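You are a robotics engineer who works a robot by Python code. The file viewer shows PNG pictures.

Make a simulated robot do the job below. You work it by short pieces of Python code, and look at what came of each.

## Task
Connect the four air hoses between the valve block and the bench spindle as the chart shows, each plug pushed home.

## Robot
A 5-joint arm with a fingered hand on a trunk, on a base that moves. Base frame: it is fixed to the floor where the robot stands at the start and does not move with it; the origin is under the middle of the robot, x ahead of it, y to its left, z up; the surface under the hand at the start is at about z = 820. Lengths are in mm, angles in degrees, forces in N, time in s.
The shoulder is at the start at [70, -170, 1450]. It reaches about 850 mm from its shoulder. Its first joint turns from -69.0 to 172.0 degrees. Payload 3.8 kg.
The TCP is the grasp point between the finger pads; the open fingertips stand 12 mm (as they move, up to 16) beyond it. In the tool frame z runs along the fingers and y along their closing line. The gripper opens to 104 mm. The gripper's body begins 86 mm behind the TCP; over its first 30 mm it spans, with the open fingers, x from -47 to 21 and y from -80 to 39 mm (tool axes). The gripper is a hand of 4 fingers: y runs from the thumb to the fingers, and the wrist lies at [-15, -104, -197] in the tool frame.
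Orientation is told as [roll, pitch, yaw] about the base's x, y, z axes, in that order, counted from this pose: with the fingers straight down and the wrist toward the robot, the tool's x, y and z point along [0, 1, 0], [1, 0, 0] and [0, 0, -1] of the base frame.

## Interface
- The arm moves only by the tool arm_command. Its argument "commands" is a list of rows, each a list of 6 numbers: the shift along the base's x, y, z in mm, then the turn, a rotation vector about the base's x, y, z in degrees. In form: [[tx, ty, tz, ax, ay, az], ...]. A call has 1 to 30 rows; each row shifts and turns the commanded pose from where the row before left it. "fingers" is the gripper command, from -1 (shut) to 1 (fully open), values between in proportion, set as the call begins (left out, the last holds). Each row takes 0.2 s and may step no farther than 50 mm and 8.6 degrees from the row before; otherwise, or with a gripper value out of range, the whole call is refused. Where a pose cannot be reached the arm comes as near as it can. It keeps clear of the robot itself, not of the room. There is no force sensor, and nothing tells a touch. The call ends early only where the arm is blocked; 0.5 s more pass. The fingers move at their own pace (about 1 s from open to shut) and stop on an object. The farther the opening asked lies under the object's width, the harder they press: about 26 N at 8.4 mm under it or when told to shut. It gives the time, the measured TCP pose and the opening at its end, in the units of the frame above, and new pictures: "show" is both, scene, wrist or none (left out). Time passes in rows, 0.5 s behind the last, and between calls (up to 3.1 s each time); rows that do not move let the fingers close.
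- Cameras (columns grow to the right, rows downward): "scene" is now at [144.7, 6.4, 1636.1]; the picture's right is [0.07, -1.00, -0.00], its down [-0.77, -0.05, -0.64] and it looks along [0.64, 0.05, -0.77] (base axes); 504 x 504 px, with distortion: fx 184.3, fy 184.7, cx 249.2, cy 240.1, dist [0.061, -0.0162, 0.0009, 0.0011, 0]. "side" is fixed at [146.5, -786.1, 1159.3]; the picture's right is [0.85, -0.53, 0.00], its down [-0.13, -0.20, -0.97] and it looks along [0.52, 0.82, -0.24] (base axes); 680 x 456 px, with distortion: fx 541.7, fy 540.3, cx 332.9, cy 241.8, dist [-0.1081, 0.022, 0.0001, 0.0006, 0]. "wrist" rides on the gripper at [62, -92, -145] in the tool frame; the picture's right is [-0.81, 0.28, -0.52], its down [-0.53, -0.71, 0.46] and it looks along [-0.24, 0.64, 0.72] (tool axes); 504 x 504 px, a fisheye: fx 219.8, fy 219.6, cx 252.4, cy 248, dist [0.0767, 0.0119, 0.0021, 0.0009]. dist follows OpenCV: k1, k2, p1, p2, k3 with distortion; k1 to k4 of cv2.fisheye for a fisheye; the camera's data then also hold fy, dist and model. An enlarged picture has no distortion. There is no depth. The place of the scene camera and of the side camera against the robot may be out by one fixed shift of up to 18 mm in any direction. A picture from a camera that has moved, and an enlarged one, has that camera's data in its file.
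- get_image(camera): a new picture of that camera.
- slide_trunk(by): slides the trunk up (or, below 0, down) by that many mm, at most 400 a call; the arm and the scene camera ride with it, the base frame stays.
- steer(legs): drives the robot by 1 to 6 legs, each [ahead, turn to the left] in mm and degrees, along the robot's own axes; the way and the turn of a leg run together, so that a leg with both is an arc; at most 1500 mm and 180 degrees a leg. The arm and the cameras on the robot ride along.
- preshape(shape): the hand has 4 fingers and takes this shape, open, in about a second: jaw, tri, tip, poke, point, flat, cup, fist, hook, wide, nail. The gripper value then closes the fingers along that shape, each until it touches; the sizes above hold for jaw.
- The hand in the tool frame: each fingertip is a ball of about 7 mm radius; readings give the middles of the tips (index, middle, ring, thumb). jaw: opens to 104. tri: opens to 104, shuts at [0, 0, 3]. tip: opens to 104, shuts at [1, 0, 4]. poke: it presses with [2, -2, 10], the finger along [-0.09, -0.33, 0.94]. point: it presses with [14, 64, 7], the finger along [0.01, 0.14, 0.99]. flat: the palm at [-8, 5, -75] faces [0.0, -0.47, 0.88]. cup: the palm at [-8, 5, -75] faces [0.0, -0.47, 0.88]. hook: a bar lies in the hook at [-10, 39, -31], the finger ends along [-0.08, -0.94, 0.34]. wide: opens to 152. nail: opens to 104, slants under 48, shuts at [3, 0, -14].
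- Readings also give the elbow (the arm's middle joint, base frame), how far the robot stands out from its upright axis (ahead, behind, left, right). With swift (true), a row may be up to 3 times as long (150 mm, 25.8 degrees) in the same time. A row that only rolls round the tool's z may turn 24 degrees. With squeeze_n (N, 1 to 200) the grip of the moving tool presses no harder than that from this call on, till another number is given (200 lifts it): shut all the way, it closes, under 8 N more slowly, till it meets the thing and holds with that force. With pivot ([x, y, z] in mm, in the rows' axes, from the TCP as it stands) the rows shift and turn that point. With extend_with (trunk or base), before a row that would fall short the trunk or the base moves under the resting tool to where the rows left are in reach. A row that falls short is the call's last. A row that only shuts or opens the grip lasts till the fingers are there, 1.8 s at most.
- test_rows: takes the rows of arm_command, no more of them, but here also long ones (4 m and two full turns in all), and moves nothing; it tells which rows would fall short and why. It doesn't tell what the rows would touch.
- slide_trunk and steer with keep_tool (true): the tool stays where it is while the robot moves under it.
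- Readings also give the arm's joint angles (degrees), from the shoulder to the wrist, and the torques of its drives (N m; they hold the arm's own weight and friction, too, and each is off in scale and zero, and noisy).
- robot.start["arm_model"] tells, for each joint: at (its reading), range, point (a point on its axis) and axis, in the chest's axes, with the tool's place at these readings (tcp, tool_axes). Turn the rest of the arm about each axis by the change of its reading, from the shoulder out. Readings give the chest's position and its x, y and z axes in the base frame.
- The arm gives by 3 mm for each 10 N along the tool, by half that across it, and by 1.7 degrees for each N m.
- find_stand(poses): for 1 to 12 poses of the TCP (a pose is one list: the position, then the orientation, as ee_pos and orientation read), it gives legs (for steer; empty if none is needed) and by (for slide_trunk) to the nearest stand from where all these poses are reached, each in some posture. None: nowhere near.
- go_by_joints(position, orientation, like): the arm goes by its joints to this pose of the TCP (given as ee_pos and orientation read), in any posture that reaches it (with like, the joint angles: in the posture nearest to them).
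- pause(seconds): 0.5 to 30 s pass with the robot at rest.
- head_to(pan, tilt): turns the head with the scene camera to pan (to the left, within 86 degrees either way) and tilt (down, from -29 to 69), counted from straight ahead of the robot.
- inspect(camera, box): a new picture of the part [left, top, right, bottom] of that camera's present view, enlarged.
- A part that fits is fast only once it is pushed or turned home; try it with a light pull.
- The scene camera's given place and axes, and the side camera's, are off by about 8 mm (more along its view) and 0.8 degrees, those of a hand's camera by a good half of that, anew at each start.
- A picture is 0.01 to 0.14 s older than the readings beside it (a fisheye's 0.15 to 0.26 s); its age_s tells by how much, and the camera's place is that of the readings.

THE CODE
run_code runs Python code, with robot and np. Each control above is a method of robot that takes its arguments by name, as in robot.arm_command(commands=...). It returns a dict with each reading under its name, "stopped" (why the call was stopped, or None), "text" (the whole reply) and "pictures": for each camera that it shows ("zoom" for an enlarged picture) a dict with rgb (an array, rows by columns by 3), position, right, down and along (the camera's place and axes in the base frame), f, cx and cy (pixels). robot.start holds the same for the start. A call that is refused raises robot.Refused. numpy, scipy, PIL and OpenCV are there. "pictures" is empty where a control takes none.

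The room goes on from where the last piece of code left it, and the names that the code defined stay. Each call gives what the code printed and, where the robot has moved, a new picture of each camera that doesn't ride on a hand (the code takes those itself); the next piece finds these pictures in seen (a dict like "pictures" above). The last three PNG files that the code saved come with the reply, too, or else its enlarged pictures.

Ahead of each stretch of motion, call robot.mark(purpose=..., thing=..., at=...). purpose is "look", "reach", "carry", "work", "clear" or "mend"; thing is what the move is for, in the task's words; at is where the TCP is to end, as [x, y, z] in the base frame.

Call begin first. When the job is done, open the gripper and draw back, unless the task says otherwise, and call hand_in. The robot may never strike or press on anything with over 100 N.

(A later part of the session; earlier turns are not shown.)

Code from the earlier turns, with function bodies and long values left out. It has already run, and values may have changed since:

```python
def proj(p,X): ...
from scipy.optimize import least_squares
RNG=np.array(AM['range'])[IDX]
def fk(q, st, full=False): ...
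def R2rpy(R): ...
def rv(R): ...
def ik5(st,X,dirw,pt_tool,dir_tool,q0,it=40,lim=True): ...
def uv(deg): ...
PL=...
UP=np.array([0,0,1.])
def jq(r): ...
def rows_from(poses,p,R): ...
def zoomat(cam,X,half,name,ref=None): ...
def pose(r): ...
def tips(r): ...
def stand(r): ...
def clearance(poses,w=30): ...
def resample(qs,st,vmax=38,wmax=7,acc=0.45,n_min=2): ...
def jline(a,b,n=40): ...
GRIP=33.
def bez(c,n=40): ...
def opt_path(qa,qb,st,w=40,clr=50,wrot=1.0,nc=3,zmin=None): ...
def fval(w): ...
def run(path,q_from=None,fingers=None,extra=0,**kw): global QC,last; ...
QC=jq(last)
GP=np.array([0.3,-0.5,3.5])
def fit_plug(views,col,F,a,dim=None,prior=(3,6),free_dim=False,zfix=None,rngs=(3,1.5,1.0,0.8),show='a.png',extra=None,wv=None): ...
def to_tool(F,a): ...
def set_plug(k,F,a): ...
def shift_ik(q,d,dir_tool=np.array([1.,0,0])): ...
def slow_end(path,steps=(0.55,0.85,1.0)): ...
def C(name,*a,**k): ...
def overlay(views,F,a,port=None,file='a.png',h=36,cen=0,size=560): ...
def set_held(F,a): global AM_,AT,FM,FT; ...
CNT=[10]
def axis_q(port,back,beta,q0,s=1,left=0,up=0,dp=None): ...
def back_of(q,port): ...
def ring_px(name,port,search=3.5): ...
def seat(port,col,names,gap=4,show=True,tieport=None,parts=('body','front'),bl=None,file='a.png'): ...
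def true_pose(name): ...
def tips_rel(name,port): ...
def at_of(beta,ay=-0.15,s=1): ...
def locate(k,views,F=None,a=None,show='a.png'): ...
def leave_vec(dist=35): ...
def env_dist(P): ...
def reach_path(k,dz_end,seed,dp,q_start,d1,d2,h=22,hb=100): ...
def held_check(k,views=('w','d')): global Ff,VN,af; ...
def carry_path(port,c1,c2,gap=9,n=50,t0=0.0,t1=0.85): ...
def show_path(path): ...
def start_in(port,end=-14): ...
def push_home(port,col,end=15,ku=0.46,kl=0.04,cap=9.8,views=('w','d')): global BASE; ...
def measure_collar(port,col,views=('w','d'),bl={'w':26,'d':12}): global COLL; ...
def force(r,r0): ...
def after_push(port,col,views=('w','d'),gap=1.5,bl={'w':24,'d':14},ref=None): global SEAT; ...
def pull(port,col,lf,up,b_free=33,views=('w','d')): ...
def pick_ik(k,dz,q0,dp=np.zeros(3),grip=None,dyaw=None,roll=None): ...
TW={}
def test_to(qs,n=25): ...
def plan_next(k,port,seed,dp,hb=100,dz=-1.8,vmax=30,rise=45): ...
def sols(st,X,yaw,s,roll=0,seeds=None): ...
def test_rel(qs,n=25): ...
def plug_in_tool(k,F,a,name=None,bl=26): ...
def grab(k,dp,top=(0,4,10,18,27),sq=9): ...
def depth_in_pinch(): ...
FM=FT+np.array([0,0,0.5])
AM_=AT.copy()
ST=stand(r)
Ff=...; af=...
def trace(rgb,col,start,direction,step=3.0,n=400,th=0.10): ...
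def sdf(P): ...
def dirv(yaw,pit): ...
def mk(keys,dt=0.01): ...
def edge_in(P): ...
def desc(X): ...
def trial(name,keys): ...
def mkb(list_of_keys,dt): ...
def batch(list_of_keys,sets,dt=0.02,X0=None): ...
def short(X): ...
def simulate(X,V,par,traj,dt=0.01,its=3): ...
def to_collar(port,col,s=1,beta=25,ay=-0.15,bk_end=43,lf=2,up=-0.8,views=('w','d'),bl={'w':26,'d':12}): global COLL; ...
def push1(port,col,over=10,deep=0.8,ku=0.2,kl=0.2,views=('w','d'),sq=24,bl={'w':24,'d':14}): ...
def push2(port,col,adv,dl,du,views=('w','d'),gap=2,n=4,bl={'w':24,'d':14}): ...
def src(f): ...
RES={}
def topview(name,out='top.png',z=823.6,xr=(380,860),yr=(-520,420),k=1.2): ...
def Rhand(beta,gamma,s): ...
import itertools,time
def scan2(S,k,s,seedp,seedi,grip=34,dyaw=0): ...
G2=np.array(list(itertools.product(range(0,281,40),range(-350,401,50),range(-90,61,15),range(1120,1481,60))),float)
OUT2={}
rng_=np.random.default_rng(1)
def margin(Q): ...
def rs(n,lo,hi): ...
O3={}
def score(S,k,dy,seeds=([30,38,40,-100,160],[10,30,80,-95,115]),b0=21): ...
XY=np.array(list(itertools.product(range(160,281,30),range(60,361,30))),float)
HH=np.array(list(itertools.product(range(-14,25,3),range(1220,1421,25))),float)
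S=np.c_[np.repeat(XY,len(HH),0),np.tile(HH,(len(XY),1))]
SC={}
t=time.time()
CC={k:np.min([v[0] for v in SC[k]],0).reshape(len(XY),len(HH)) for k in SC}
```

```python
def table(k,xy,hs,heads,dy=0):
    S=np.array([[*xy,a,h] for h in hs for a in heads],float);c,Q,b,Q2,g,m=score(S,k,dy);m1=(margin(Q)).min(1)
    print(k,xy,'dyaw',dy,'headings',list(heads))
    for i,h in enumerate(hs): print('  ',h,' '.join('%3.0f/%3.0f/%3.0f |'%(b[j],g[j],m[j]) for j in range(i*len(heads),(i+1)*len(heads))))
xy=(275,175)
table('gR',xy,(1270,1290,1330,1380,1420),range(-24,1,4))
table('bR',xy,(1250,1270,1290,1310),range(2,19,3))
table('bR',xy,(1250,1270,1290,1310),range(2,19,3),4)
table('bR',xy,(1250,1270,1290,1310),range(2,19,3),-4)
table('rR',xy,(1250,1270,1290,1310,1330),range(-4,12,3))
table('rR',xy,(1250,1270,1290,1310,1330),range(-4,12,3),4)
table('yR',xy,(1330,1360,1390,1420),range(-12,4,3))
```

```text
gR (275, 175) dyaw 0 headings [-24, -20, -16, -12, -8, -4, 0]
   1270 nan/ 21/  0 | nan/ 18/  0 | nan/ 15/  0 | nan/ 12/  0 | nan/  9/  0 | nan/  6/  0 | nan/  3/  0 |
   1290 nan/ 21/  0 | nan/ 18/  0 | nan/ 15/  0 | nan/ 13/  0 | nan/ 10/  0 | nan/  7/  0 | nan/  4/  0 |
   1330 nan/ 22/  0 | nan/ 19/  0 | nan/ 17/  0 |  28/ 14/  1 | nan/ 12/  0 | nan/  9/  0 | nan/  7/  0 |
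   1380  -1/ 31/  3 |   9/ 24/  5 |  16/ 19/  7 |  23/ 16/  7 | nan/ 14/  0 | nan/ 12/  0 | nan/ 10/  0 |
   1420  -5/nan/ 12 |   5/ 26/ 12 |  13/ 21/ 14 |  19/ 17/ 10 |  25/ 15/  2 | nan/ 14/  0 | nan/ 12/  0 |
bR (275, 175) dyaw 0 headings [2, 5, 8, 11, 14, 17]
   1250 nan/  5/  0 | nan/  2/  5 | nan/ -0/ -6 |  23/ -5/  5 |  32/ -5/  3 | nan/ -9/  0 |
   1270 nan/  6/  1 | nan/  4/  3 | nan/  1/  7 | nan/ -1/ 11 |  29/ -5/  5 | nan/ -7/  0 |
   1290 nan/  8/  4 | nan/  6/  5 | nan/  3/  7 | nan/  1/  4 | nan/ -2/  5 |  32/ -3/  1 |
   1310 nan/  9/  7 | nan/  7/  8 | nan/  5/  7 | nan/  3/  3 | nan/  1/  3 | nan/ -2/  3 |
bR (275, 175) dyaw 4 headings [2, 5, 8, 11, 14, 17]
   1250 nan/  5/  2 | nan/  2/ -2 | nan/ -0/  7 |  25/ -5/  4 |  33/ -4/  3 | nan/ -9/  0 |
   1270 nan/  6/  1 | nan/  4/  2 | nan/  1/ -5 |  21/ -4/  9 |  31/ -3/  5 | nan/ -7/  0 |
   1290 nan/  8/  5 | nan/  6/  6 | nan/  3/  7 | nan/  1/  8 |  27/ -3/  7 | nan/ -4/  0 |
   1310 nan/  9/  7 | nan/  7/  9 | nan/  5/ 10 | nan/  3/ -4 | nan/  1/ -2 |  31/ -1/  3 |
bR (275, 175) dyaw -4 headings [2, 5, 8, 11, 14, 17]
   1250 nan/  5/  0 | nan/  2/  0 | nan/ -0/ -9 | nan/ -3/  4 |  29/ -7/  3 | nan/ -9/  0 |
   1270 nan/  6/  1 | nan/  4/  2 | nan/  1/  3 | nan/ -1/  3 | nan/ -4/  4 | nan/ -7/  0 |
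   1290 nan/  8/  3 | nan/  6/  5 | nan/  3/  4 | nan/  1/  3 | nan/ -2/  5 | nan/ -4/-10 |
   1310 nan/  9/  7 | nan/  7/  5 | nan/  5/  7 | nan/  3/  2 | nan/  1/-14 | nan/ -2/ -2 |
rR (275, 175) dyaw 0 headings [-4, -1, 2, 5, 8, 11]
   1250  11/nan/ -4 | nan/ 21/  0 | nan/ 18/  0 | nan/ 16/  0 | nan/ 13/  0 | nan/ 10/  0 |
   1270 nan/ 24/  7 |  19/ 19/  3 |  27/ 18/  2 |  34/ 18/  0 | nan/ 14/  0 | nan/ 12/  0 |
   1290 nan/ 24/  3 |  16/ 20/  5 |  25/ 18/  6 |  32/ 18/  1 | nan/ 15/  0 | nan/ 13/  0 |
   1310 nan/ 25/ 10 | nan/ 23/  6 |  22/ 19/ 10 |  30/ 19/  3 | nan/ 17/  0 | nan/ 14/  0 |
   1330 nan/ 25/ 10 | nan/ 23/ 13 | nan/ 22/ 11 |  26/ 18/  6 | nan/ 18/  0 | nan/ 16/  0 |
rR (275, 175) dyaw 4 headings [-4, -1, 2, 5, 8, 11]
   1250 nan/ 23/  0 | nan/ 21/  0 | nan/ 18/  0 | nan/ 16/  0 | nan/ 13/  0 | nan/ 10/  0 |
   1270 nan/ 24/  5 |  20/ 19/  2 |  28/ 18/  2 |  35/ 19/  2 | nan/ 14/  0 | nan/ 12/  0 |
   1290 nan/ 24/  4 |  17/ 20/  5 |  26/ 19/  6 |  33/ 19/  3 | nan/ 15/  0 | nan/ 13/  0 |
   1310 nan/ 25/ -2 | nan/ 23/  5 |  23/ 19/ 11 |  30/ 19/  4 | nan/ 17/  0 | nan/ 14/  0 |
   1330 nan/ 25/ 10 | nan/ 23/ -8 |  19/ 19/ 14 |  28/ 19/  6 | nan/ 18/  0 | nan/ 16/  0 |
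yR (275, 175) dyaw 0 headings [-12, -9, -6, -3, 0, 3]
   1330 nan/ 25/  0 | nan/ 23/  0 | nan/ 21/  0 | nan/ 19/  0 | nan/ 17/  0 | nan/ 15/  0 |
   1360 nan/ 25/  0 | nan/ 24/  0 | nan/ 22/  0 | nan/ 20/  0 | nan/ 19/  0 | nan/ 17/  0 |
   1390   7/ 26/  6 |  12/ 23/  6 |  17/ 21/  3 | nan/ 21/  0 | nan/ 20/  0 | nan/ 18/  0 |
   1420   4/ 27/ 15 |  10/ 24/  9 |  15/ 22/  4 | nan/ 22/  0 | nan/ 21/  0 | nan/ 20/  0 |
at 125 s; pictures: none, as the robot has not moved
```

```python
def table(k,xy,hs,heads,dy=0):
    S=np.array([[*xy,a,h] for h in hs for a in heads],float);c,Q,b,Q2,g,m=score(S,k,dy);m1=(margin(Q)).min(1)
    print(k,xy,'dyaw',dy,'headings',list(heads))
    for i,h in enumerate(hs): print('  ',h,' '.join('%3.0f/%3.0f/%3.0f/%3.0f |'%(b[j],g[j],m1[j],Q[j,2]) if np.isfinite(b[j]) else '       -        |' for j in range(i*len(heads),(i+1)*len(heads))))
table('gR',(116,223),(1300,1330),range(-30,6,5))
table('gR',(190,186),(1300,1330),range(-30,6,5))
for xy in ((275,130),(275,150),(255,135)):
    table('bR',xy,(1270,1290,1310,1330),range(6,18,2))
    table('rR',xy,(1290,1310,1330),range(-2,10,2))
```

```text
gR (116, 223) dyaw 0 headings [-30, -25, -20, -15, -10, -5, 0, 5]
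   1300        -        |        -        |        -        |        -        |   7/nan/  2/ 52 |  21/ 16/  2/ 66 |  32/ 10/  4/ 72 |        -        |
   1330        -        |        -        |        -        |        -        |        -        |  18/ 18/  8/ 58 |  29/ 12/  6/ 65 |        -        |
gR (190, 186) dyaw 0 headings [-30, -25, -20, -15, -10, -5, 0, 5]
   1300        -        |        -        |        -        |        -        |        -        |        -        |        -        |        -        |
   1330        -        |        -        |        -        |        -        |        -        |  29/ 13/  2/ 84 |        -        |        -        |
bR (275, 130) dyaw 0 headings [6, 8, 10, 12, 14, 16]
   1270  13/  6/  3/ 33 |  19/  4/  1/ 41 |  24/  3/  0/ 45 |        -        |        -        |        -        |
   1290        -        |  16/  5/  7/ 31 |  21/  4/  5/ 38 |  26/  3/  2/ 42 |        -        |        -        |
   1310        -        |        -        |  16/  4/ 11/ 23 |  23/  4/  4/ 33 |  28/  4/  0/ 37 |        -        |
   1330        -        |        -        |        -        |        -        |  23/  4/  4/ 22 |        -        |
rR (275, 130) dyaw 0 headings [-2, 0, 2, 4, 6, 8]
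   1290        -        |        -        |        -        |        -        |        -        |        -        |
   1310  18/ 26/  3/ 47 |  22/ 25/  2/ 51 |  26/ 25/  2/ 54 |        -        |        -        |        -        |
   1330  15/ 26/  8/ 39 |  20/ 26/  7/ 44 |  24/ 25/  4/ 47 |        -        |        -        |        -        |
bR (275, 150) dyaw 0 headings [6, 8, 10, 12, 14, 16]
   1270        -        |        -        |  21/ -0/  4/ 38 |  27/ -0/  3/ 42 |  31/ -0/  0/ 45 |        -        |
   1290        -        |        -        |        -        |  24/  0/  6/ 34 |  29/  1/  2/ 38 |        -        |
   1310        -        |        -        |        -        |        -        |  24/  0/  5/ 25 |  30/  2/  0/ 31 |
   1330        -        |        -        |        -        |        -        |        -        |        -        |
rR (275, 150) dyaw 0 headings [-2, 0, 2, 4, 6, 8]
   1290  18/ 24/  2/ 47 |  23/ 23/  2/ 51 |  27/ 22/  1/ 54 |  31/ 22/  0/ 56 |        -        |        -        |
   1310  15/ 24/  7/ 38 |  21/ 23/  6/ 44 |  25/ 22/  5/ 48 |  29/ 22/  1/ 50 |        -        |        -        |
   1330        -        |  18/ 23/ 12/ 34 |  23/ 22/  7/ 40 |  27/ 22/  2/ 43 |        -        |        -        |
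bR (255, 135) dyaw 0 headings [6, 8, 10, 12, 14, 16]
   1270        -        |        -        |        -        |  19/  0/  7/ 30 |  25/ -0/  5/ 37 |  30/ -0/  0/ 41 |
   1290        -        |        -        |        -        |        -        |        -        |  27/ -0/  3/ 32 |
   1310        -        |        -        |        -        |        -        |        -        |        -        |
   1330        -        |        -        |        -        |        -        |        -        |        -        |
rR (255, 135) dyaw 0 headings [-2, 0, 2, 4, 6, 8]
   1290  13/ 26/  3/ 39 |  18/ 24/  2/ 45 |  23/ 23/  1/ 49 |  27/ 23/  1/ 52 |        -        |        -        |
   1310        -        |  16/ 24/  7/ 37 |  21/ 24/  6/ 42 |  25/ 23/  4/ 46 |        -        |        -        |
   1330        -        |        -        |  17/ 23/ 10/ 32 |  23/ 23/  5/ 37 |  27/ 23/  1/ 41 |        -        |
at 125 s; pictures: none, as the robot has not moved
```

```python
def pick_ik(k,dz,q0,dp=np.zeros(3),grip=None,dyaw=None,roll=None,st=None):
    tip,yaw=PL[k];s=1;o=TW.get(k,(0,0));dyaw=o[0] if dyaw is None else dyaw;roll=o[1] if roll is None else roll
    y=uv(yaw-90*s+dyaw)*np.cos(np.radians(roll))-UP*np.sin(np.radians(roll))
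    q,e=ik5(ST if st is None else st,np.array(tip)-(grip or GRIP)*uv(yaw)+UP*dz-dp,y,GP,np.array([0,1.,0]),q0);assert e<0.05,(e,q);return q
def beta_of(q,yaw,st=None):
    at=fk(q,ST if st is None else st)[1].T@uv(yaw);return np.degrees(np.arctan2(at[2],at[0]))
PL['park']=(np.array([520,-418,828.])+33*uv(-76),-76.)
for hd in (-7,-5,-3,-1):
    st=np.array([115.9,223.3,hd,1330.6])
    for k,dz in (('gR',0),('gR',22),('gR',60),('gR',100),('park',0),('park',15),('park',60)):
        try: q=pick_ik(k,dz,[15,40,60,-105,155],st=st);print(hd,k,dz,q.round(0),'beta %.0f'%beta_of(q,PL[k][1],st),(fk(q,ST)[0]).round(0))
        except AssertionError as e: print(hd,k,dz,'fail',e)
print(QC)
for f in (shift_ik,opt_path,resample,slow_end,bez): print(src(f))
```

```text
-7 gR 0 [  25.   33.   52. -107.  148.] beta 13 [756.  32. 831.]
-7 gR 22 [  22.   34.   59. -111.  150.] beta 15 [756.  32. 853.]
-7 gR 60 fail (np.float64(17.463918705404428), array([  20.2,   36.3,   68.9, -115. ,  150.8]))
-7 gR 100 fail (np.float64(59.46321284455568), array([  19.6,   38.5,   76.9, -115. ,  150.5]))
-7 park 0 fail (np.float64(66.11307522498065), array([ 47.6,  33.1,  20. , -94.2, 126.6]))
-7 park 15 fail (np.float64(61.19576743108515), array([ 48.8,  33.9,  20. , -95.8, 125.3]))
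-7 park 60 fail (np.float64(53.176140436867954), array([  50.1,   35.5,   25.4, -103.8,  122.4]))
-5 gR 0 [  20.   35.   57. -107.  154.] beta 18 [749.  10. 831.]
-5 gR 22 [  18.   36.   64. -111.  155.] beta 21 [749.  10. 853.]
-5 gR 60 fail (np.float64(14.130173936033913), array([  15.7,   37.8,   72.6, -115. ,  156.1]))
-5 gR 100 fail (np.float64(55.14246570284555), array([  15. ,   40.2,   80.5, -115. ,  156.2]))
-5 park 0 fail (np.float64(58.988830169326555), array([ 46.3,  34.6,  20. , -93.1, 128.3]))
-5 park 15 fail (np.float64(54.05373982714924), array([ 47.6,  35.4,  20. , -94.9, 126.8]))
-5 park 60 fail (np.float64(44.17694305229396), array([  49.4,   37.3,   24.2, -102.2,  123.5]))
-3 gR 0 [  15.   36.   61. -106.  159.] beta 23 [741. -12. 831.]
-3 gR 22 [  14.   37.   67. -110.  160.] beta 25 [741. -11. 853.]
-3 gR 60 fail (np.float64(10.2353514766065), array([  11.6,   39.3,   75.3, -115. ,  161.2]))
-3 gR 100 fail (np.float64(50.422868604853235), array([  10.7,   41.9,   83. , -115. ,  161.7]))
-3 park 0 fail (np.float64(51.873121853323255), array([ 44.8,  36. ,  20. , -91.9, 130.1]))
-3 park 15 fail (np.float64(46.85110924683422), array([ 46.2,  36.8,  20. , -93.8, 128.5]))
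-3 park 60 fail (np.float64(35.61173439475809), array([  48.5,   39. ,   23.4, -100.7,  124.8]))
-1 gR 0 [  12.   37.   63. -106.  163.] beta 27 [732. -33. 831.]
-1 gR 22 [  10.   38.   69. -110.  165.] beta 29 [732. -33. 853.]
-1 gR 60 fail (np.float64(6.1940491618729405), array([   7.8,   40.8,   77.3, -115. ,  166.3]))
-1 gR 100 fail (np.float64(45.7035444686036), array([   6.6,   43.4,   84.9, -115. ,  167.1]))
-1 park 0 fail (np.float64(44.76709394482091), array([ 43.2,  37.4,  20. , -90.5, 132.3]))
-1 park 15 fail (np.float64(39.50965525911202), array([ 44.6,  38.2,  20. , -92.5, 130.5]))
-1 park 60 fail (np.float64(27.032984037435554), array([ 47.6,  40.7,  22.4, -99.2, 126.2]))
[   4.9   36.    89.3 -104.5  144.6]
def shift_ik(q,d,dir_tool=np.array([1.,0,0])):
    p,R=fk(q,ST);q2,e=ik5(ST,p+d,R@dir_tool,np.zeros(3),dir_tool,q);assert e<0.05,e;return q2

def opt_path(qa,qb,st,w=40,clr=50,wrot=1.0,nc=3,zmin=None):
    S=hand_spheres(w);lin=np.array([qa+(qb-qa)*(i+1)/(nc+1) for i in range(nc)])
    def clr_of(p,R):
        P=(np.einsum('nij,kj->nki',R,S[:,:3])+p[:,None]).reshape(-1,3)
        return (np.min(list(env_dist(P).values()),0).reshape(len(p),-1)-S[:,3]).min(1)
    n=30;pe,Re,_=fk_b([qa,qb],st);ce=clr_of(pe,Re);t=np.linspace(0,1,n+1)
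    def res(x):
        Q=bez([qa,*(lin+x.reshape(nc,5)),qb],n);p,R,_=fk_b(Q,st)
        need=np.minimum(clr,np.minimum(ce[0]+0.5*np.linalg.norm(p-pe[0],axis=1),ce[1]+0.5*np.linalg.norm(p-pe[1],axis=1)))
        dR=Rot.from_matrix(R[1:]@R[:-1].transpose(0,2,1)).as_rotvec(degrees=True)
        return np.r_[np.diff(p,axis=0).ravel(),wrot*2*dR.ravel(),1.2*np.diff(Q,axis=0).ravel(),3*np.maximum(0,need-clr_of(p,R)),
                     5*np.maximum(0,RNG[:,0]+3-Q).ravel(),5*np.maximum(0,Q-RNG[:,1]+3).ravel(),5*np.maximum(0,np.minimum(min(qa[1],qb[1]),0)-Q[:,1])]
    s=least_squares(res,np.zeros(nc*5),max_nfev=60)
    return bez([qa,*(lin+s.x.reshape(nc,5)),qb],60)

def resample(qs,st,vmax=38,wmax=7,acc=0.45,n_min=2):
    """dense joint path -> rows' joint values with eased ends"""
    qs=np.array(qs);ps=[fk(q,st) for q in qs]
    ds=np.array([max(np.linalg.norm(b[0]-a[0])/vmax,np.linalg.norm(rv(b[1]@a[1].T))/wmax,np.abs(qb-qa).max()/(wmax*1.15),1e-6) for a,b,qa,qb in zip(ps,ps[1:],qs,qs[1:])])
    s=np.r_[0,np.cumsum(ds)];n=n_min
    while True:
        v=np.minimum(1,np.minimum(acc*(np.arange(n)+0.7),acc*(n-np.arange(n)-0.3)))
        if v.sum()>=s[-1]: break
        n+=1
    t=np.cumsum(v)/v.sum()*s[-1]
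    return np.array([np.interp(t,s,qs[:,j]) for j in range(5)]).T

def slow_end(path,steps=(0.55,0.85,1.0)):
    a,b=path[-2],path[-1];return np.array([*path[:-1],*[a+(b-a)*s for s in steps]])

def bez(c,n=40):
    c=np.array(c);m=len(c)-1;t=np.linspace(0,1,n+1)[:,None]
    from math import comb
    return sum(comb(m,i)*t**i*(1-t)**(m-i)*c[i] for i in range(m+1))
at 125 s; pictures: none, as the robot has not moved
```

```python
for hd in (-4,-2):
  st=np.array([115.9,223.3,hd,1330.6])
  for X in ((500,-400),(500,-420),(520,-410)):
    o=[]
    for yaw in (-75,-65,-55):
      for roll in (0,8):
        PL['park']=(np.array([*X,828.])+33*uv(yaw),yaw)
        try: q=pick_ik('park',0,[25,40,45,-100,145],st=st,roll=roll);o.append('%d/%d: b%.0f q4 %.0f'%(yaw,roll,beta_of(q,yaw,st),q[2]))
        except AssertionError as e: o.append('%d/%d: fail %.0f'%(yaw,roll,e.args[0][0]))
    print(hd,X,o)
# same from stands further along the way to the blue stand
for st in ([170,195,-5,1330.6],[200,180,-7,1330.6],[200,180,-7,1370],[275,140,-14,1400],[275,140,-10,1400],[275,140,-12,1420]):
    o=[]
    for k,X,yaw in (('gR',None,None),('park',(500,-415),-75),('park',(520,-420),-70)):
        if X: PL['park']=(np.array([*X,828.])+33*uv(yaw),yaw)
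        try: q=pick_ik(k,0,[15,35,55,-100,150],st=np.array(st,float));o.append('b%.0f %s'%(beta_of(q,PL[k][1],np.array(st,float)),q.round(0)))
        except AssertionError as e: o.append('fail %.0f'%e.args[0][0])
    print(st,o)
```

```text
-4 (500, -400) ['-75/0: fail 38', '-75/8: b16 q4 39', '-65/0: fail 36', '-65/8: b20 q4 53', '-55/0: fail 33', '-55/8: b24 q4 63']
-4 (500, -420) ['-75/0: fail 46', '-75/8: fail 11', '-65/0: fail 44', '-65/8: b19 q4 45', '-55/0: fail 39', '-55/8: b25 q4 59']
-4 (520, -410) ['-75/0: fail 54', '-75/8: fail 17', '-65/0: fail 53', '-65/8: fail 9', '-55/0: fail 51', '-55/8: b16 q4 47']
-2 (500, -400) ['-75/0: fail 29', '-75/8: b22 q4 48', '-65/0: fail 24', '-65/8: b26 q4 59', '-55/0: fail 29', '-55/8: b29 q4 67']
-2 (500, -420) ['-75/0: fail 37', '-75/8: b20 q4 37', '-65/0: fail 33', '-65/8: b26 q4 53', '-55/0: fail 23', '-55/8: b30 q4 62']
-2 (520, -410) ['-75/0: fail 46', '-75/8: fail 9', '-65/0: fail 44', '-65/8: b18 q4 42', '-55/0: fail 39', '-55/8: b25 q4 57']
[170, 195, -5, 1330.6] ['b27 [   3.   35.   79. -112.  166.]', 'b11 [  26.   36.   48. -101.  140.]', 'fail 22']
[200, 180, -7, 1330.6] ['b27 [  -2.   34.   86. -114.  167.]', 'b16 [  16.   35.   64. -106.  145.]', 'b8 [  23.   35.   53. -103.  134.]']
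[200, 180, -7, 1370] ['b23 [   1.   32.   77. -108.  165.]', 'b9 [ 23.  33.  47. -98. 140.]', 'fail 10']
[275, 140, -14, 1400] ['b16 [  -5.   27.   83. -108.  160.]', 'b5 [  13.   28.   60. -102.  139.]', 'fail 0']
[275, 140, -10, 1400] ['b21 [ -10.   29.   86. -106.  168.]', 'b14 [   5.   30.   69. -101.  150.]', 'b9 [  9.  30.  64. -99. 141.]']
[275, 140, -12, 1420] ['b17 [  -6.   27.   79. -104.  162.]', 'b7 [ 12.  28.  58. -97. 143.]', 'b-1 [ 20.  28.  45. -95. 131.]']
at 125 s; pictures: none, as the robot has not moved
```

```python
def leave(port,qb,qend,rise=45,vmax=30,mid=None):
    b=back_of(QC,port);q0=axis_q(port,b[0]-3,COLL['at'],QC,left=b[1]-0.3*(b[1]-2),up=b[2]+0.3*(0-b[2]));p,R=fk(q0,ST);v=-R[:,2]+0.5*UP;v/=np.linalg.norm(v)
    qa=shift_ik(q0,(22+max(0,-b[2]))*v);qa2=shift_ik(qa,rise*(v+0.7*UP)/1.6)
    d=jline(q0,qa,6)[:-1]+list(bez([qa,qa2,*([] if qb is None else [qb]),qend],50))
    path=np.r_[[q0],resample(d,ST,vmax=vmax,wmax=7.5)];ps=[fk(q,ST) for q in path]
    print(len(path),[(p+R@GP).round(0).tolist() for p,R in ps],clearance(ps[1:],27),path[-1])
    t=robot.test_rows(commands=rows_from(ps,*fk(QC,ST))[:30])['text'].split('\n')[0];print(t);return path,t.startswith('every')
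stg=np.array([115.9,223.3,-3,1330.6]);q22=pick_ik('gR',22,[15,36,61,-106,159],st=stg);qh=q22+[7,0,6,-1,-1]
for q in (q22,qh): p,R=fk(q,stg);print(q,p+R@GP,R2rpy(R),fk(q,ST)[0])
path,ok=leave('C',None,qh,rise=30)
for hd in np.linspace(38.4,-3,8): print(round(hd),clearance([fk(qh,np.array([115.9,223.3,hd,1330.6]))],27))
```

```text
[  13.6   37.1   66.7 -110.4  159.9] [ 430.3 -367.3  850. ] [  25.1    0.  -173.3] [740.5 -11.5 853. ]
[  20.6   37.1   72.7 -111.4  158.9] [ 511.  -360.9  909.7] [  27.7   10.2 -169.4] [796.4  46.2 912.6]
Traceback (most recent call last):
  File "code127", line 10, in <module>
    path,ok=leave('C',None,qh,rise=30)
            ~~~~~^^^^^^^^^^^^^^^^^^^^^
  File "code127", line 3, in leave
    qa=shift_ik(q0,(22+max(0,-b[2]))*v);qa2=shift_ik(qa,rise*(v+0.7*UP)/1.6)
                                            ~~~~~~~~^^^^^^^^^^^^^^^^^^^^^^^^
  File "code41", line 8, in shift_ik
    p,R=fk(q,ST);q2,e=ik5(ST,p+d,R@dir_tool,np.zeros(3),dir_tool,q);assert e<0.05,e;return q2
                                                                           ^^^^^^
AssertionError: 9.414038751897078
at 125 s; pictures: none, as the robot has not moved
```

```python
def soft_ik(X,Rd,q0,st=None,w=1.0,mg=2.5):
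    st=ST if st is None else st
    def res(q):
        p,R=fk(q,st);return np.r_[(p+R@GP-X)*3,w*rv(R@Rd.T),0.02*(q-q0)]
    lo,hi=RNG[:,0]+mg,RNG[:,1]-mg
    return least_squares(res,np.clip(q0,lo+1e-3,hi-1e-3),bounds=(lo,hi)).x
def leave(port,qb,qend,rise=30,vmax=30,show=True):
    b=back_of(QC,port);q0=axis_q(port,b[0]-3,COLL['at'],QC,left=b[1]-0.3*(b[1]-2),up=b[2]+0.3*(0-b[2]));p,R=fk(q0,ST);v=-R[:,2]+0.5*UP;v/=np.linalg.norm(v);X=p+R@GP
    X1=X+(22+max(0,-b[2]))*v;qa=soft_ik(X1,R,q0);qa2=soft_ik(X1+rise*(v+0.7*UP)/1.6,R,qa)
    d=jline(q0,qa,6)[:-1]+list(bez([qa,qa2,*([] if qb is None else list(qb)),qend],50))
    path=np.r_[[q0],resample(d,ST,vmax=vmax,wmax=7.5)];ps=[fk(q,ST) for q in path]
    print(len(path),[(p+R@GP).round(0).tolist() for p,R in ps],clearance(ps[1:],27),path[-1])
    t=robot.test_rows(commands=rows_from(ps,*fk(QC,ST))[:30])['text'].split('\n')[0];print(t);return path,t.startswith('every')
p,R=fk(q22,stg);qh=soft_ik(np.array([425,-352,915.]),R,q22,stg);p,R=fk(qh,stg);print(qh,p+R@GP,R2rpy(R),fk(qh,ST)[0])
path,ok=leave('C',None,qh,rise=25)
for hd in np.linspace(38.4,-3,8): print(round(hd),clearance([fk(qh,np.array([115.9,223.3,hd,1330.6]))],27))
```

```text
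[  -4.    43.7   97.9 -112.5  167.9] [ 425.2 -352.3  914.5] [  38.7    5.7 -160.1] [725.9  -3.8 917. ]
7 [[753.0, 72.0, 869.0], [751.0, 71.0, 877.0], [745.0, 70.0, 898.0], [739.0, 47.0, 911.0], [734.0, 23.0, 913.0], [730.0, 3.0, 914.0], [728.0, -4.0, 915.0]] {'valve': (29.0, 0, 0), 'sol': (36.6, 0, 0), 'table': (47.7, 0, 1), 'plugB': (18.5, 0, 0), 'plugC': (9.9, 0, 0)} [  -4.    43.7   97.9 -112.5  167.9]
every row is in reach
38 {'valve': (40.2, 0, 0), 'sol': (43.2, 0, 0)}
32 {}
27 {}
21 {}
15 {}
9 {}
3 {}
-3 {}
at 125 s; pictures: scene, side
```

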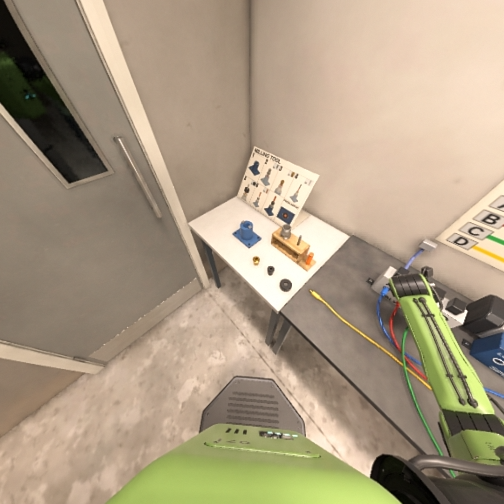

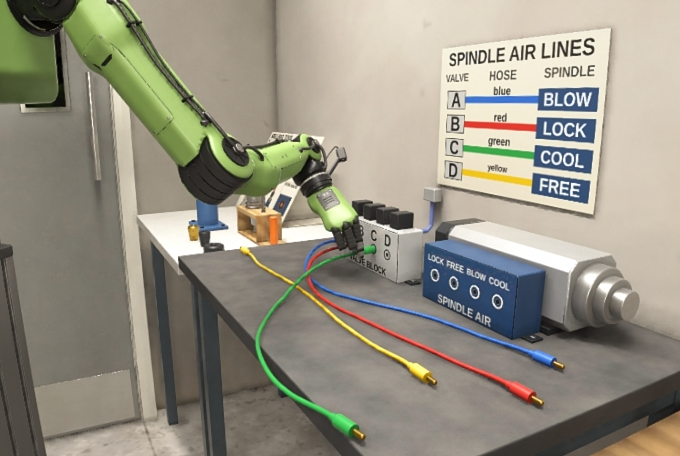

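```python
p,R=fk(q22,stg);qh=soft_ik(np.array([428,-360,890.]),R,q22,stg);print(qh)
qm=soft_ik(np.array([735,25,925.]),fk(qh,ST)[1],qh)
path,ok=leave('C',[qm],qh,rise=25)
if ok:
    robot.mark(purpose='clear',thing='green hose plug in port C',at=fk(qh,ST)[0].round(0).tolist())
    r=run(np.r_[path[:1],path],fingers=fval(28))
    robot.mark(purpose='mend',thing='free green plug lying on the bench edge',at=fk(qh,stg)[0].round(0).tolist())
    r=robot.steer(legs=[[0,-41.4]]);last=r;ST=stand(r);print(r['text']);print(ST,fk(QC,ST)[0],jq(r)-QC)
```

```text
[   2.6   40.8   87.  -112.5  164.1]
8 [[753.0, 72.0, 869.0], [751.0, 71.0, 877.0], [746.0, 71.0, 896.0], [742.0, 56.0, 911.0], [740.0, 37.0, 913.0], [738.0, 14.0, 906.0], [737.0, -3.0, 895.0], [736.0, -8.0, 890.0]] {'valve': (28.8, 0, 0), 'sol': (33.9, 5, 0), 'table': (47.0, 0, 1), 'plugB': (18.3, 0, 0), 'plugC': (9.7, 0, 0)} [   2.6   40.8   87.  -112.5  164.1]
every row is in reach
t 126.7 stopped None ee [734.8, -8.8, 890.9] [33.3, 3.7, -123.6] w 30.4 meas-cmd [ 1.1 -1.1 -1.5] [0.24, 0.05, 0.27] dq [ 0.  -0.  -0.4  0.5 -0.2] chest [116.0, 224.0, 1331.4]
  tips [-0.2, 22.2, 4.3] [-0.1, -22.0, 3.3] torq [ 7.6 12.2  2.  -0.2  0.1]
{"joints allow a turn about the tool's z of": [0.0, 0.0]}
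time_s: 129.1
ee_pos: [424.8, -359.6, 892.3]
orientation: [33.5, 3.5, -165.5]
width: 30.4
shape: tip
fingertips: [[-0.2, 22.2, 4.3], [-9.1, -3.5, -47.9], [-25.5, -7.9, -55.3], [-0.1, -22.0, 3.3]]
joint angles: [2.7, 40.8, 0.0, 86.6, 0.0, -112.3, 164.0]
joint torques: [7.55, 12.2, -0.81, 1.92, 0.07, -0.02, 0.1]
elbow: [208.8, -174.0, 1076.7]
trunk travel left (down, up): [-783.0, 157.0]
robot x, y, heading: [114.8, 223.9, -3.1]
stands out: [444.0, 272.0, 309.0, 585.0]
chest position: [116.0, 224.1, 1331.4]
chest axes: [[0.9985, -0.0549, -0.0003], [0.0549, 0.9985, 0.0], [0.0003, 0.0, 1.0]]
head pan, tilt: [4.1, 50.3]
[ 116.   224.1   -3.1 1331.4] [ 425.5 -358.3  893.2] [ 0.1 -0.  -0.4  0.2 -0.1]
at 129 s; pictures: scene, side
```

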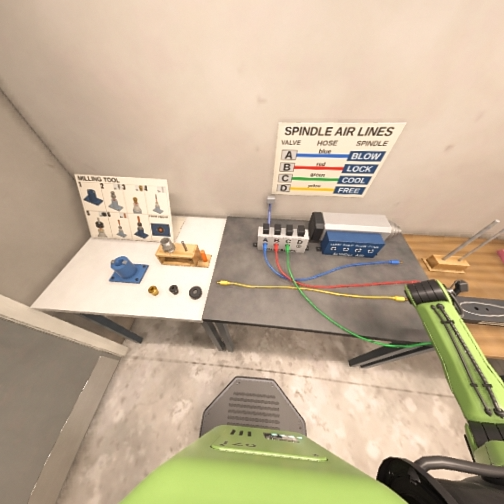

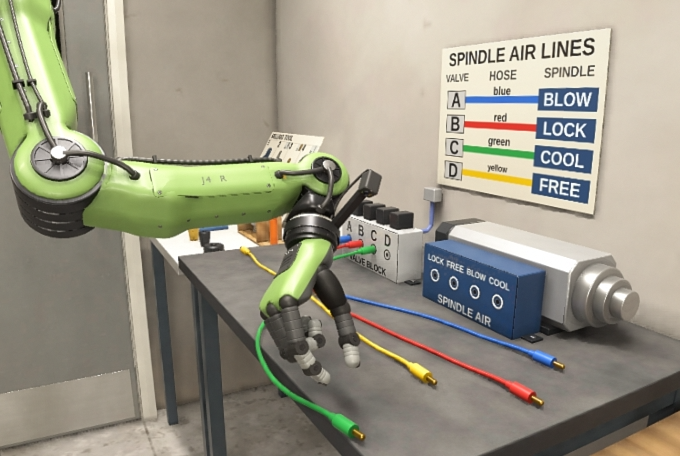

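```python
F,a=RES['gR']
zoomat('wrist',[F-8*a],50,'w_g2');zoomat('side',[F,F+UP*60],75,'d_g2')
Fw,aw,_=fit_plug({'w_g2':dict(body_len=27)},'g',F,a,prior=(4,8),zfix=828.4,show=None)
Fb,ab,_=fit_plug({'w_g2':dict(body_len=27),'d_g1':dict(body_len=27)},'g',F,a,prior=(4,8),show='a.png')
print(proj(C('d_g2'),tips(last)[[0,3]]),tips(last)[[0,3]])
```

```text
w_g2 4.52 times;  993.8 [[258.9, 233.3]]
d_g2 4.33 times;  2347.0 [[337.5, 342.5], [340.2, 108.5]]
fit F [429.71, -388.28, 828.4] yaw -86.4 pitch 0.0 sd [0.07, 0.07, 0.05, 0.43, 0.11] {'w_g2': (33, 0.28)} 
fit F [430.52, -387.65, 830.54] yaw -86.1 pitch 2.8 sd [0.03, 0.04, 0.04, 0.18, 0.19] {'w_g2': (33, 0.4), 'd_g1': (51, 0.23)} 
[[194.3 113.9]
 [321.4  34.1]] [[ 404.1 -367.2  887.3]
 [ 446.7 -355.7  890.8]]
at 129 s; pictures: w_g2.png, d_g2.png, a.png
```

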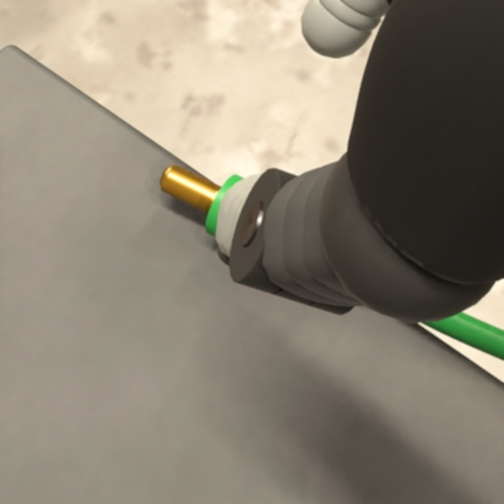

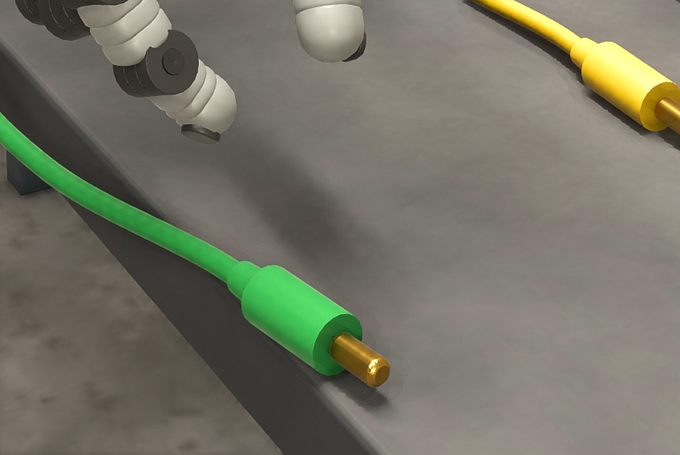

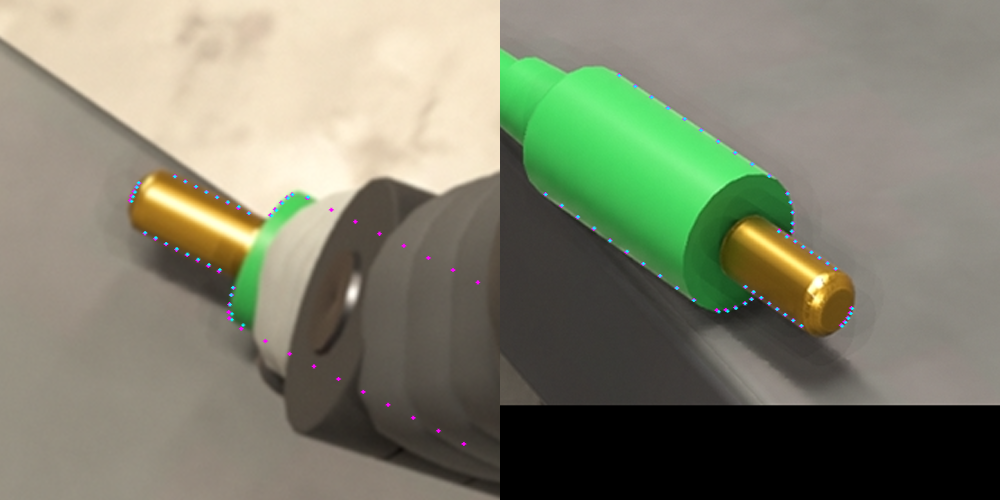

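```python
set_plug('gR',np.array([430.2,-388.0,828.4]),uv(-85.5));TW['gR']=(0,0)
dp=np.array([-0.7-1.5,-1.3,-0.7])
q1=pick_ik('gR',25,q22,dp);d=list(bez([QC,pick_ik('gR',38,q22,dp),q1],20));q=q1
for z in np.linspace(25,-1.0,10)[1:]: q=pick_ik('gR',z,q,dp);d.append(q)
path=slow_end(resample(d,ST,vmax=22,wmax=6),(0.7,1.0));ps=[fk(q,ST) for q in path]
print([(p+R@GP).round(0).tolist() for p,R in ps],path[-1],beta_of(path[-1],-85.5),clearance(ps,30))
t=robot.test_rows(commands=rows_from(ps,*fk(QC,ST)))['text'].split('\n')[0];print(t)
if t.startswith('every'):
    robot.mark(purpose='mend',thing='free green plug lying on the bench edge',at=ps[-1][0].round(0).tolist())
    r=run(path);zoomat('wrist',[np.array([430,-380,828.])],55,'w_g3');zoomat('side',[np.array([430,-380,835.])],60,'d_g3');print(tips(last)[[0,3]])
```

```text
[[427.0, -362.0, 888.0], [428.0, -366.0, 882.0], [429.0, -369.0, 873.0], [430.0, -370.0, 864.0], [431.0, -369.0, 848.0], [431.0, -369.0, 834.0], [431.0, -369.0, 829.0], [431.0, -369.0, 828.0]] [  17.7   35.6   57.2 -106.1  159.2] 22.503773785045134 {'table': (0.0, 7, 0)}
every row is in reach
t 130.9 stopped None ee [431.6, -369.1, 832.1] [22.6, 0.3, -175.5] w 30.4 meas-cmd [ 1.2 -1.3  1.3] [-0.07, -0.31, -0.0] dq [ 0.5  0.2 -0.6  0.3 -0.2] chest [114.3, 225.2, 1331.3]
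  tips [-0.2, 22.2, 4.3] [1.9, -20.3, 3.3] torq [8.3 9.8 0.7 0.3 0. ]
{"joints allow a turn about the tool's z of": [0.0, 0.0]}
w_g3 4.29 times;  942.9 [[260.1, 240.0]]
d_g3 5.46 times;  2959.4 [[341.1, 269.4]]
[[ 409.6 -372.3  827.9]
 [ 452.1 -370.5  829.9]]
at 131 s; pictures: scene, side, w_g3.png, d_g3.png
```

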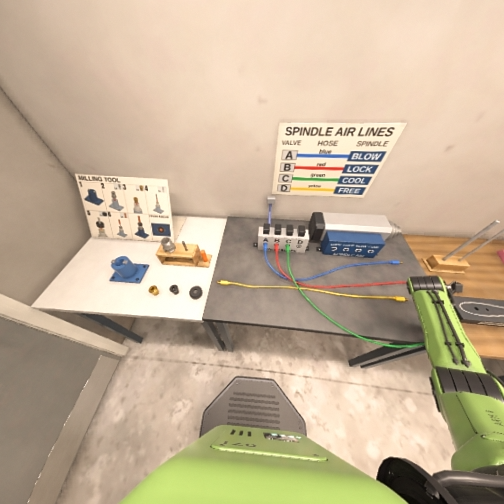

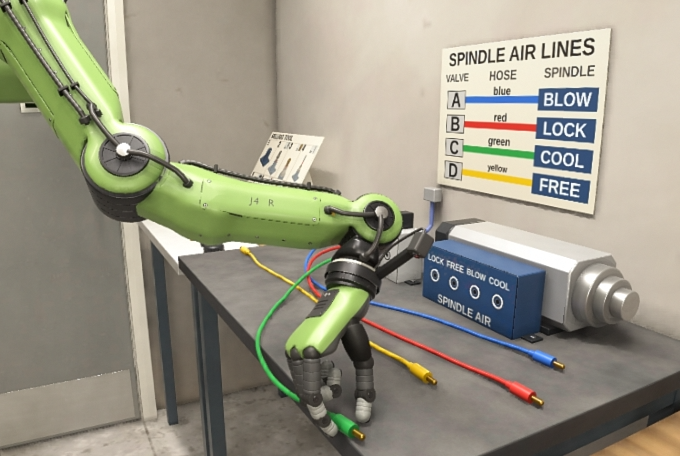

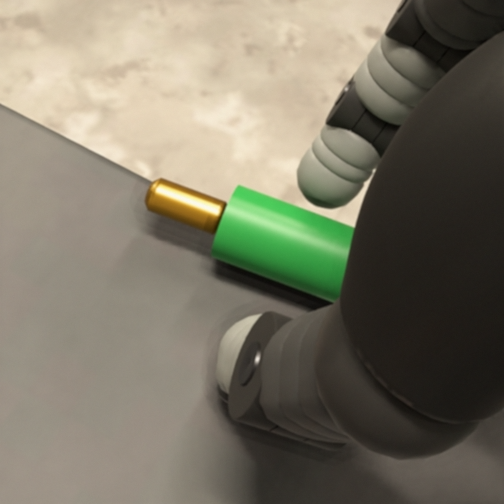

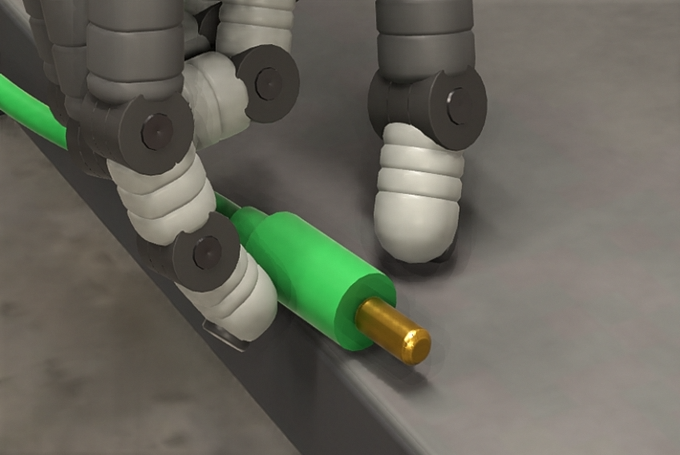

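```python
def held_check(k,views=('w','d')):
    global Ff,af,VN
    CNT[0]+=1;i=CNT[0];p,R=pose(last);mid=tips(last)[[0,3]].mean(0);a=uv(PL[k][1]);F=mid+(GRIP-15.65)*a;VN={}
    import io,contextlib,os
    with contextlib.redirect_stdout(io.StringIO()):
        if 'w' in views: zoomat('wrist',[F],46,f'w{i}');VN[f'w{i}']=dict(body_len=10)
        if 'd' in views: zoomat('side',[F],56,f'd_{i}');VN[f'd_{i}']=dict(body_len=27,part=('body',)) if k[1]=='L' else dict(body_len=8,part=('pin','tip','body'))
    for n in VN: os.remove(n+'.png')
    Ff,af,d=fit_plug(VN,k[0],F,a,prior=(3,5),show=None);overlay(list(VN),Ff,af,None,cen=-8);print('tool',to_tool(Ff,af)[0],to_tool(Ff,af)[1].round(3).tolist())
r=grab('gR',dp,top=(0,4,9,13),sq=9);held_check('gR');depth_in_pinch()
```

```text
t 134.4 stopped None ee [431.0, -370.1, 844.4] [23.8, 0.0, -175.4] w 9.0 meas-cmd [ 0.6 -2.3 -0.4] [0.14, 0.01, 0.1] dq [ 0.3  0.  -0.6  0.3 -0.3] chest [115.6, 224.7, 1331.7]
  tips [0.7, 10.9, 3.9] [0.4, -14.1, 2.4] torq [ 9.9 12.7  2.  -0.2  0.1]
{"joints allow a turn about the tool's z of": [0.0, 0.0]}
fit F [436.2, -387.68, 841.48] yaw -81.4 pitch 3.7 sd [0.02, 0.03, 0.03, 0.15, 0.18] {'w47': (48, 0.52), 'd_47': (41, 0.23)} 
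tool [15.2 -3.8  9.9] [0.937, -0.07, 0.342]
grip 16.2 behind the front; axis beyond the tips by 1.4; tips 25.0 apart
at 134 s; pictures: scene, side, a.png
```

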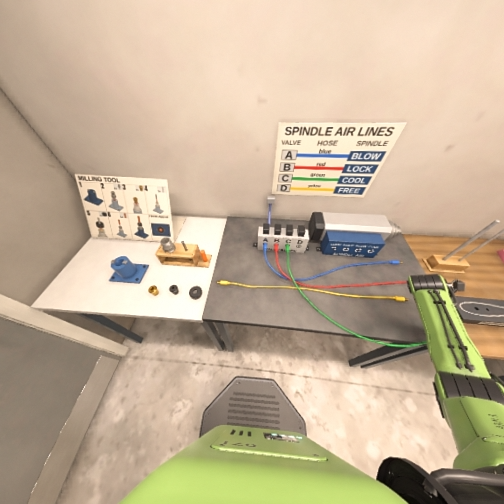

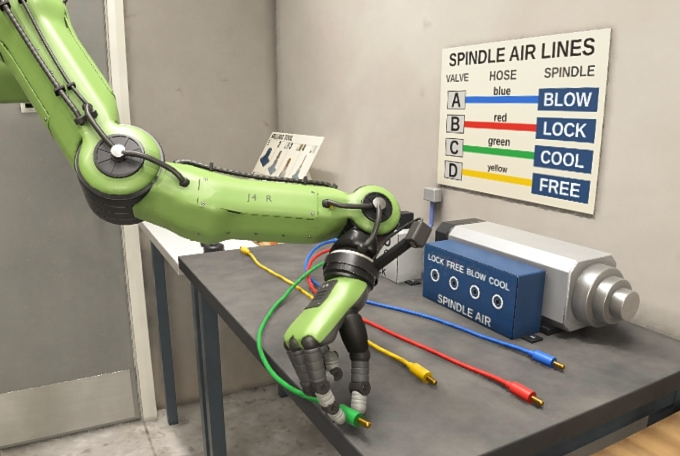

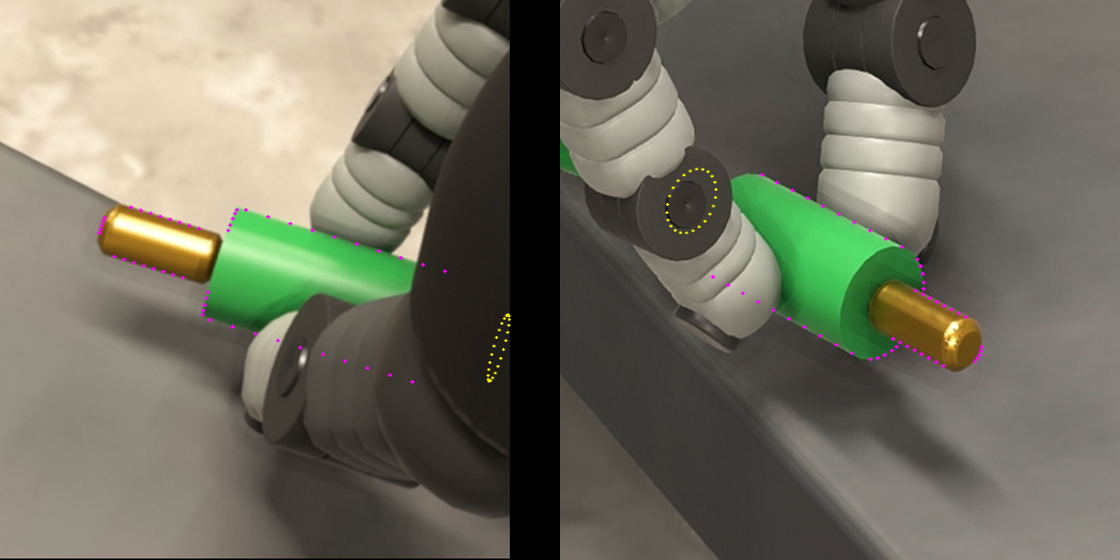

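```python
set_held(Ff,af);G=FM-16.2*AM_;p,R=fk(QC,ST);G0=p+R@G;a0=R@AM_;print(G0,a0)
def gam(q,a): y=fk(q,ST)[1][:,1];return np.degrees(np.arcsin(-y[2]))
for X,yaw in (((505,-415),-66),((510,-420),-62),((500,-420),-68)):
    q,e=ik5(ST,np.array([*X,830.]),uv(yaw),G,AM_,QC);print(X,yaw,e,q,'roll',gam(q,0),clearance([fk(q,ST)],15))
def park_path(X,yaw,z=829.5,n=30):
    G3=np.array([*X,z]);Ps=bez([G0,G0+[25,-15,2],G3+[-8,4,18],G3],n);y0=np.degrees(np.arctan2(a0[1],a0[0]));out=[QC];q=QC
    for i in range(1,n+1):
        s=min(1,i/n/0.85);a=uv(y0+(yaw-y0)*s)+UP*a0[2]*(1-s);a/=np.linalg.norm(a);q,e=ik5(ST,Ps[i],a,G,AM_,q);assert e<0.05,(i,e,q);out.append(q)
    return out
path=slow_end(resample(park_path((508,-418),-64),ST,vmax=16,wmax=4),(0.7,1.0));ps=[fk(q,ST) for q in path]
print([(p+R@G).round(0).tolist() for p,R in ps],[round(gam(q,0)) for q in path],clearance(ps,15),path[-1])
print(robot.test_rows(commands=rows_from(ps,*fk(QC,ST)))['text'].split('\n')[0])
```

```text
[ 433.8 -371.7  840.4] [ 0.1 -1.   0.1]
(505, -415) -66 2.140776656671198e-06 [ 27.4  37.2  44.2 -87.7 142.5] roll 8.03622745344452 {'table': (1.8, 0, 1)}
(510, -420) -62 9.94934617955786e-06 [ 27.   37.6  44.3 -85.4 139.1] roll 8.173097488225116 {'table': (1.7, 0, 1)}
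(500, -420) -68 1.9894551839832938e-06 [ 28.4  37.5  41.9 -87.5 143.5] roll 7.919335111135293 {'table': (1.8, 0, 1)}
[[438.0, -374.0, 841.0], [448.0, -381.0, 842.0], [462.0, -389.0, 842.0], [475.0, -398.0, 843.0], [488.0, -406.0, 841.0], [500.0, -414.0, 837.0], [506.0, -417.0, 832.0], [507.0, -418.0, 830.0], [508.0, -418.0, 830.0]] [0, 1, 3, 4, 5, 7, 8, 8, 8] {'table': (1.2, 8, 1)} [ 27.4  37.4  43.8 -86.2 140.7]
every row is in reach
at 134 s; pictures: scene, side
```

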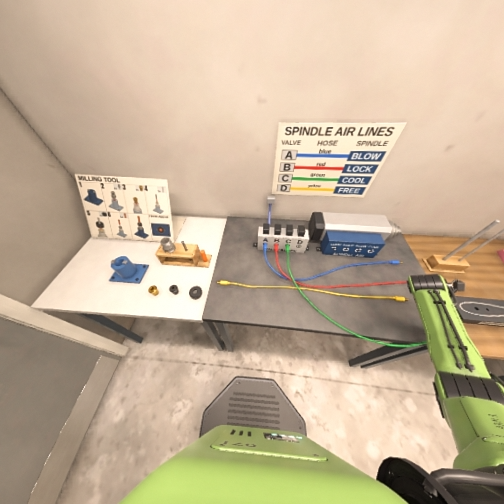

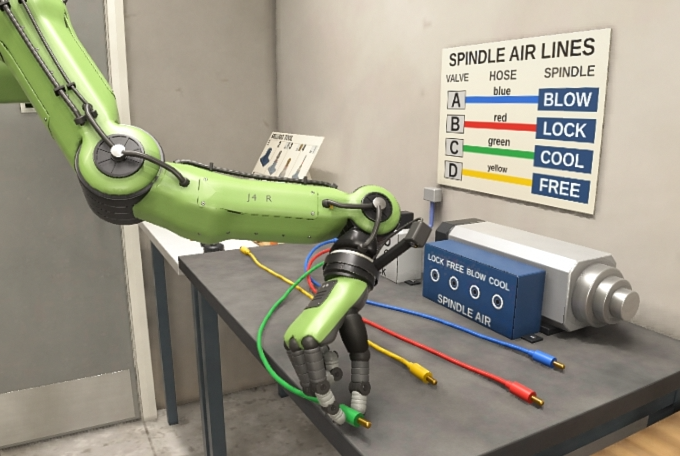

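```python
path=slow_end(resample(park_path((508,-421),-66),ST,vmax=16,wmax=4),(0.7,1.0));ps=[fk(q,ST) for q in path];print(path[-1])
robot.mark(purpose='mend',thing='move the free green plug in from the bench edge',at=ps[-1][0].round(0).tolist())
r=run(path);set_plug('gR',ps[-1][0]+ps[-1][1]@FM,uv(-66));held_check('gR')
```

```text
[ 29.   37.4  41.1 -85.6 141.8]
t 136.9 stopped None ee [503.3, -419.9, 833.5] [19.5, 8.8, -160.1] w 8.9 meas-cmd [ 0.1 -1.3 -0.1] [0.07, -0.02, 0.06] dq [ 0.2  0.1 -0.1  0.1 -0.3] chest [115.6, 223.8, 1330.3]
  tips [0.7, 10.9, 3.9] [0.6, -14.5, 3.4] torq [10.9 11.5  2.5  0.1  0.1]
{"joints allow a turn about the tool's z of": [0.0, 0.0]}
fit F [512.27, -435.87, 832.08] yaw -67.9 pitch 0.9 sd [0.02, 0.03, 0.02, 0.14, 0.18] {'w48': (49, 0.34), 'd_48': (41, 0.24)} 
tool [16.4 -2.7  7.8] [0.945, -0.041, 0.324]
at 137 s; pictures: scene, side, a.png
```

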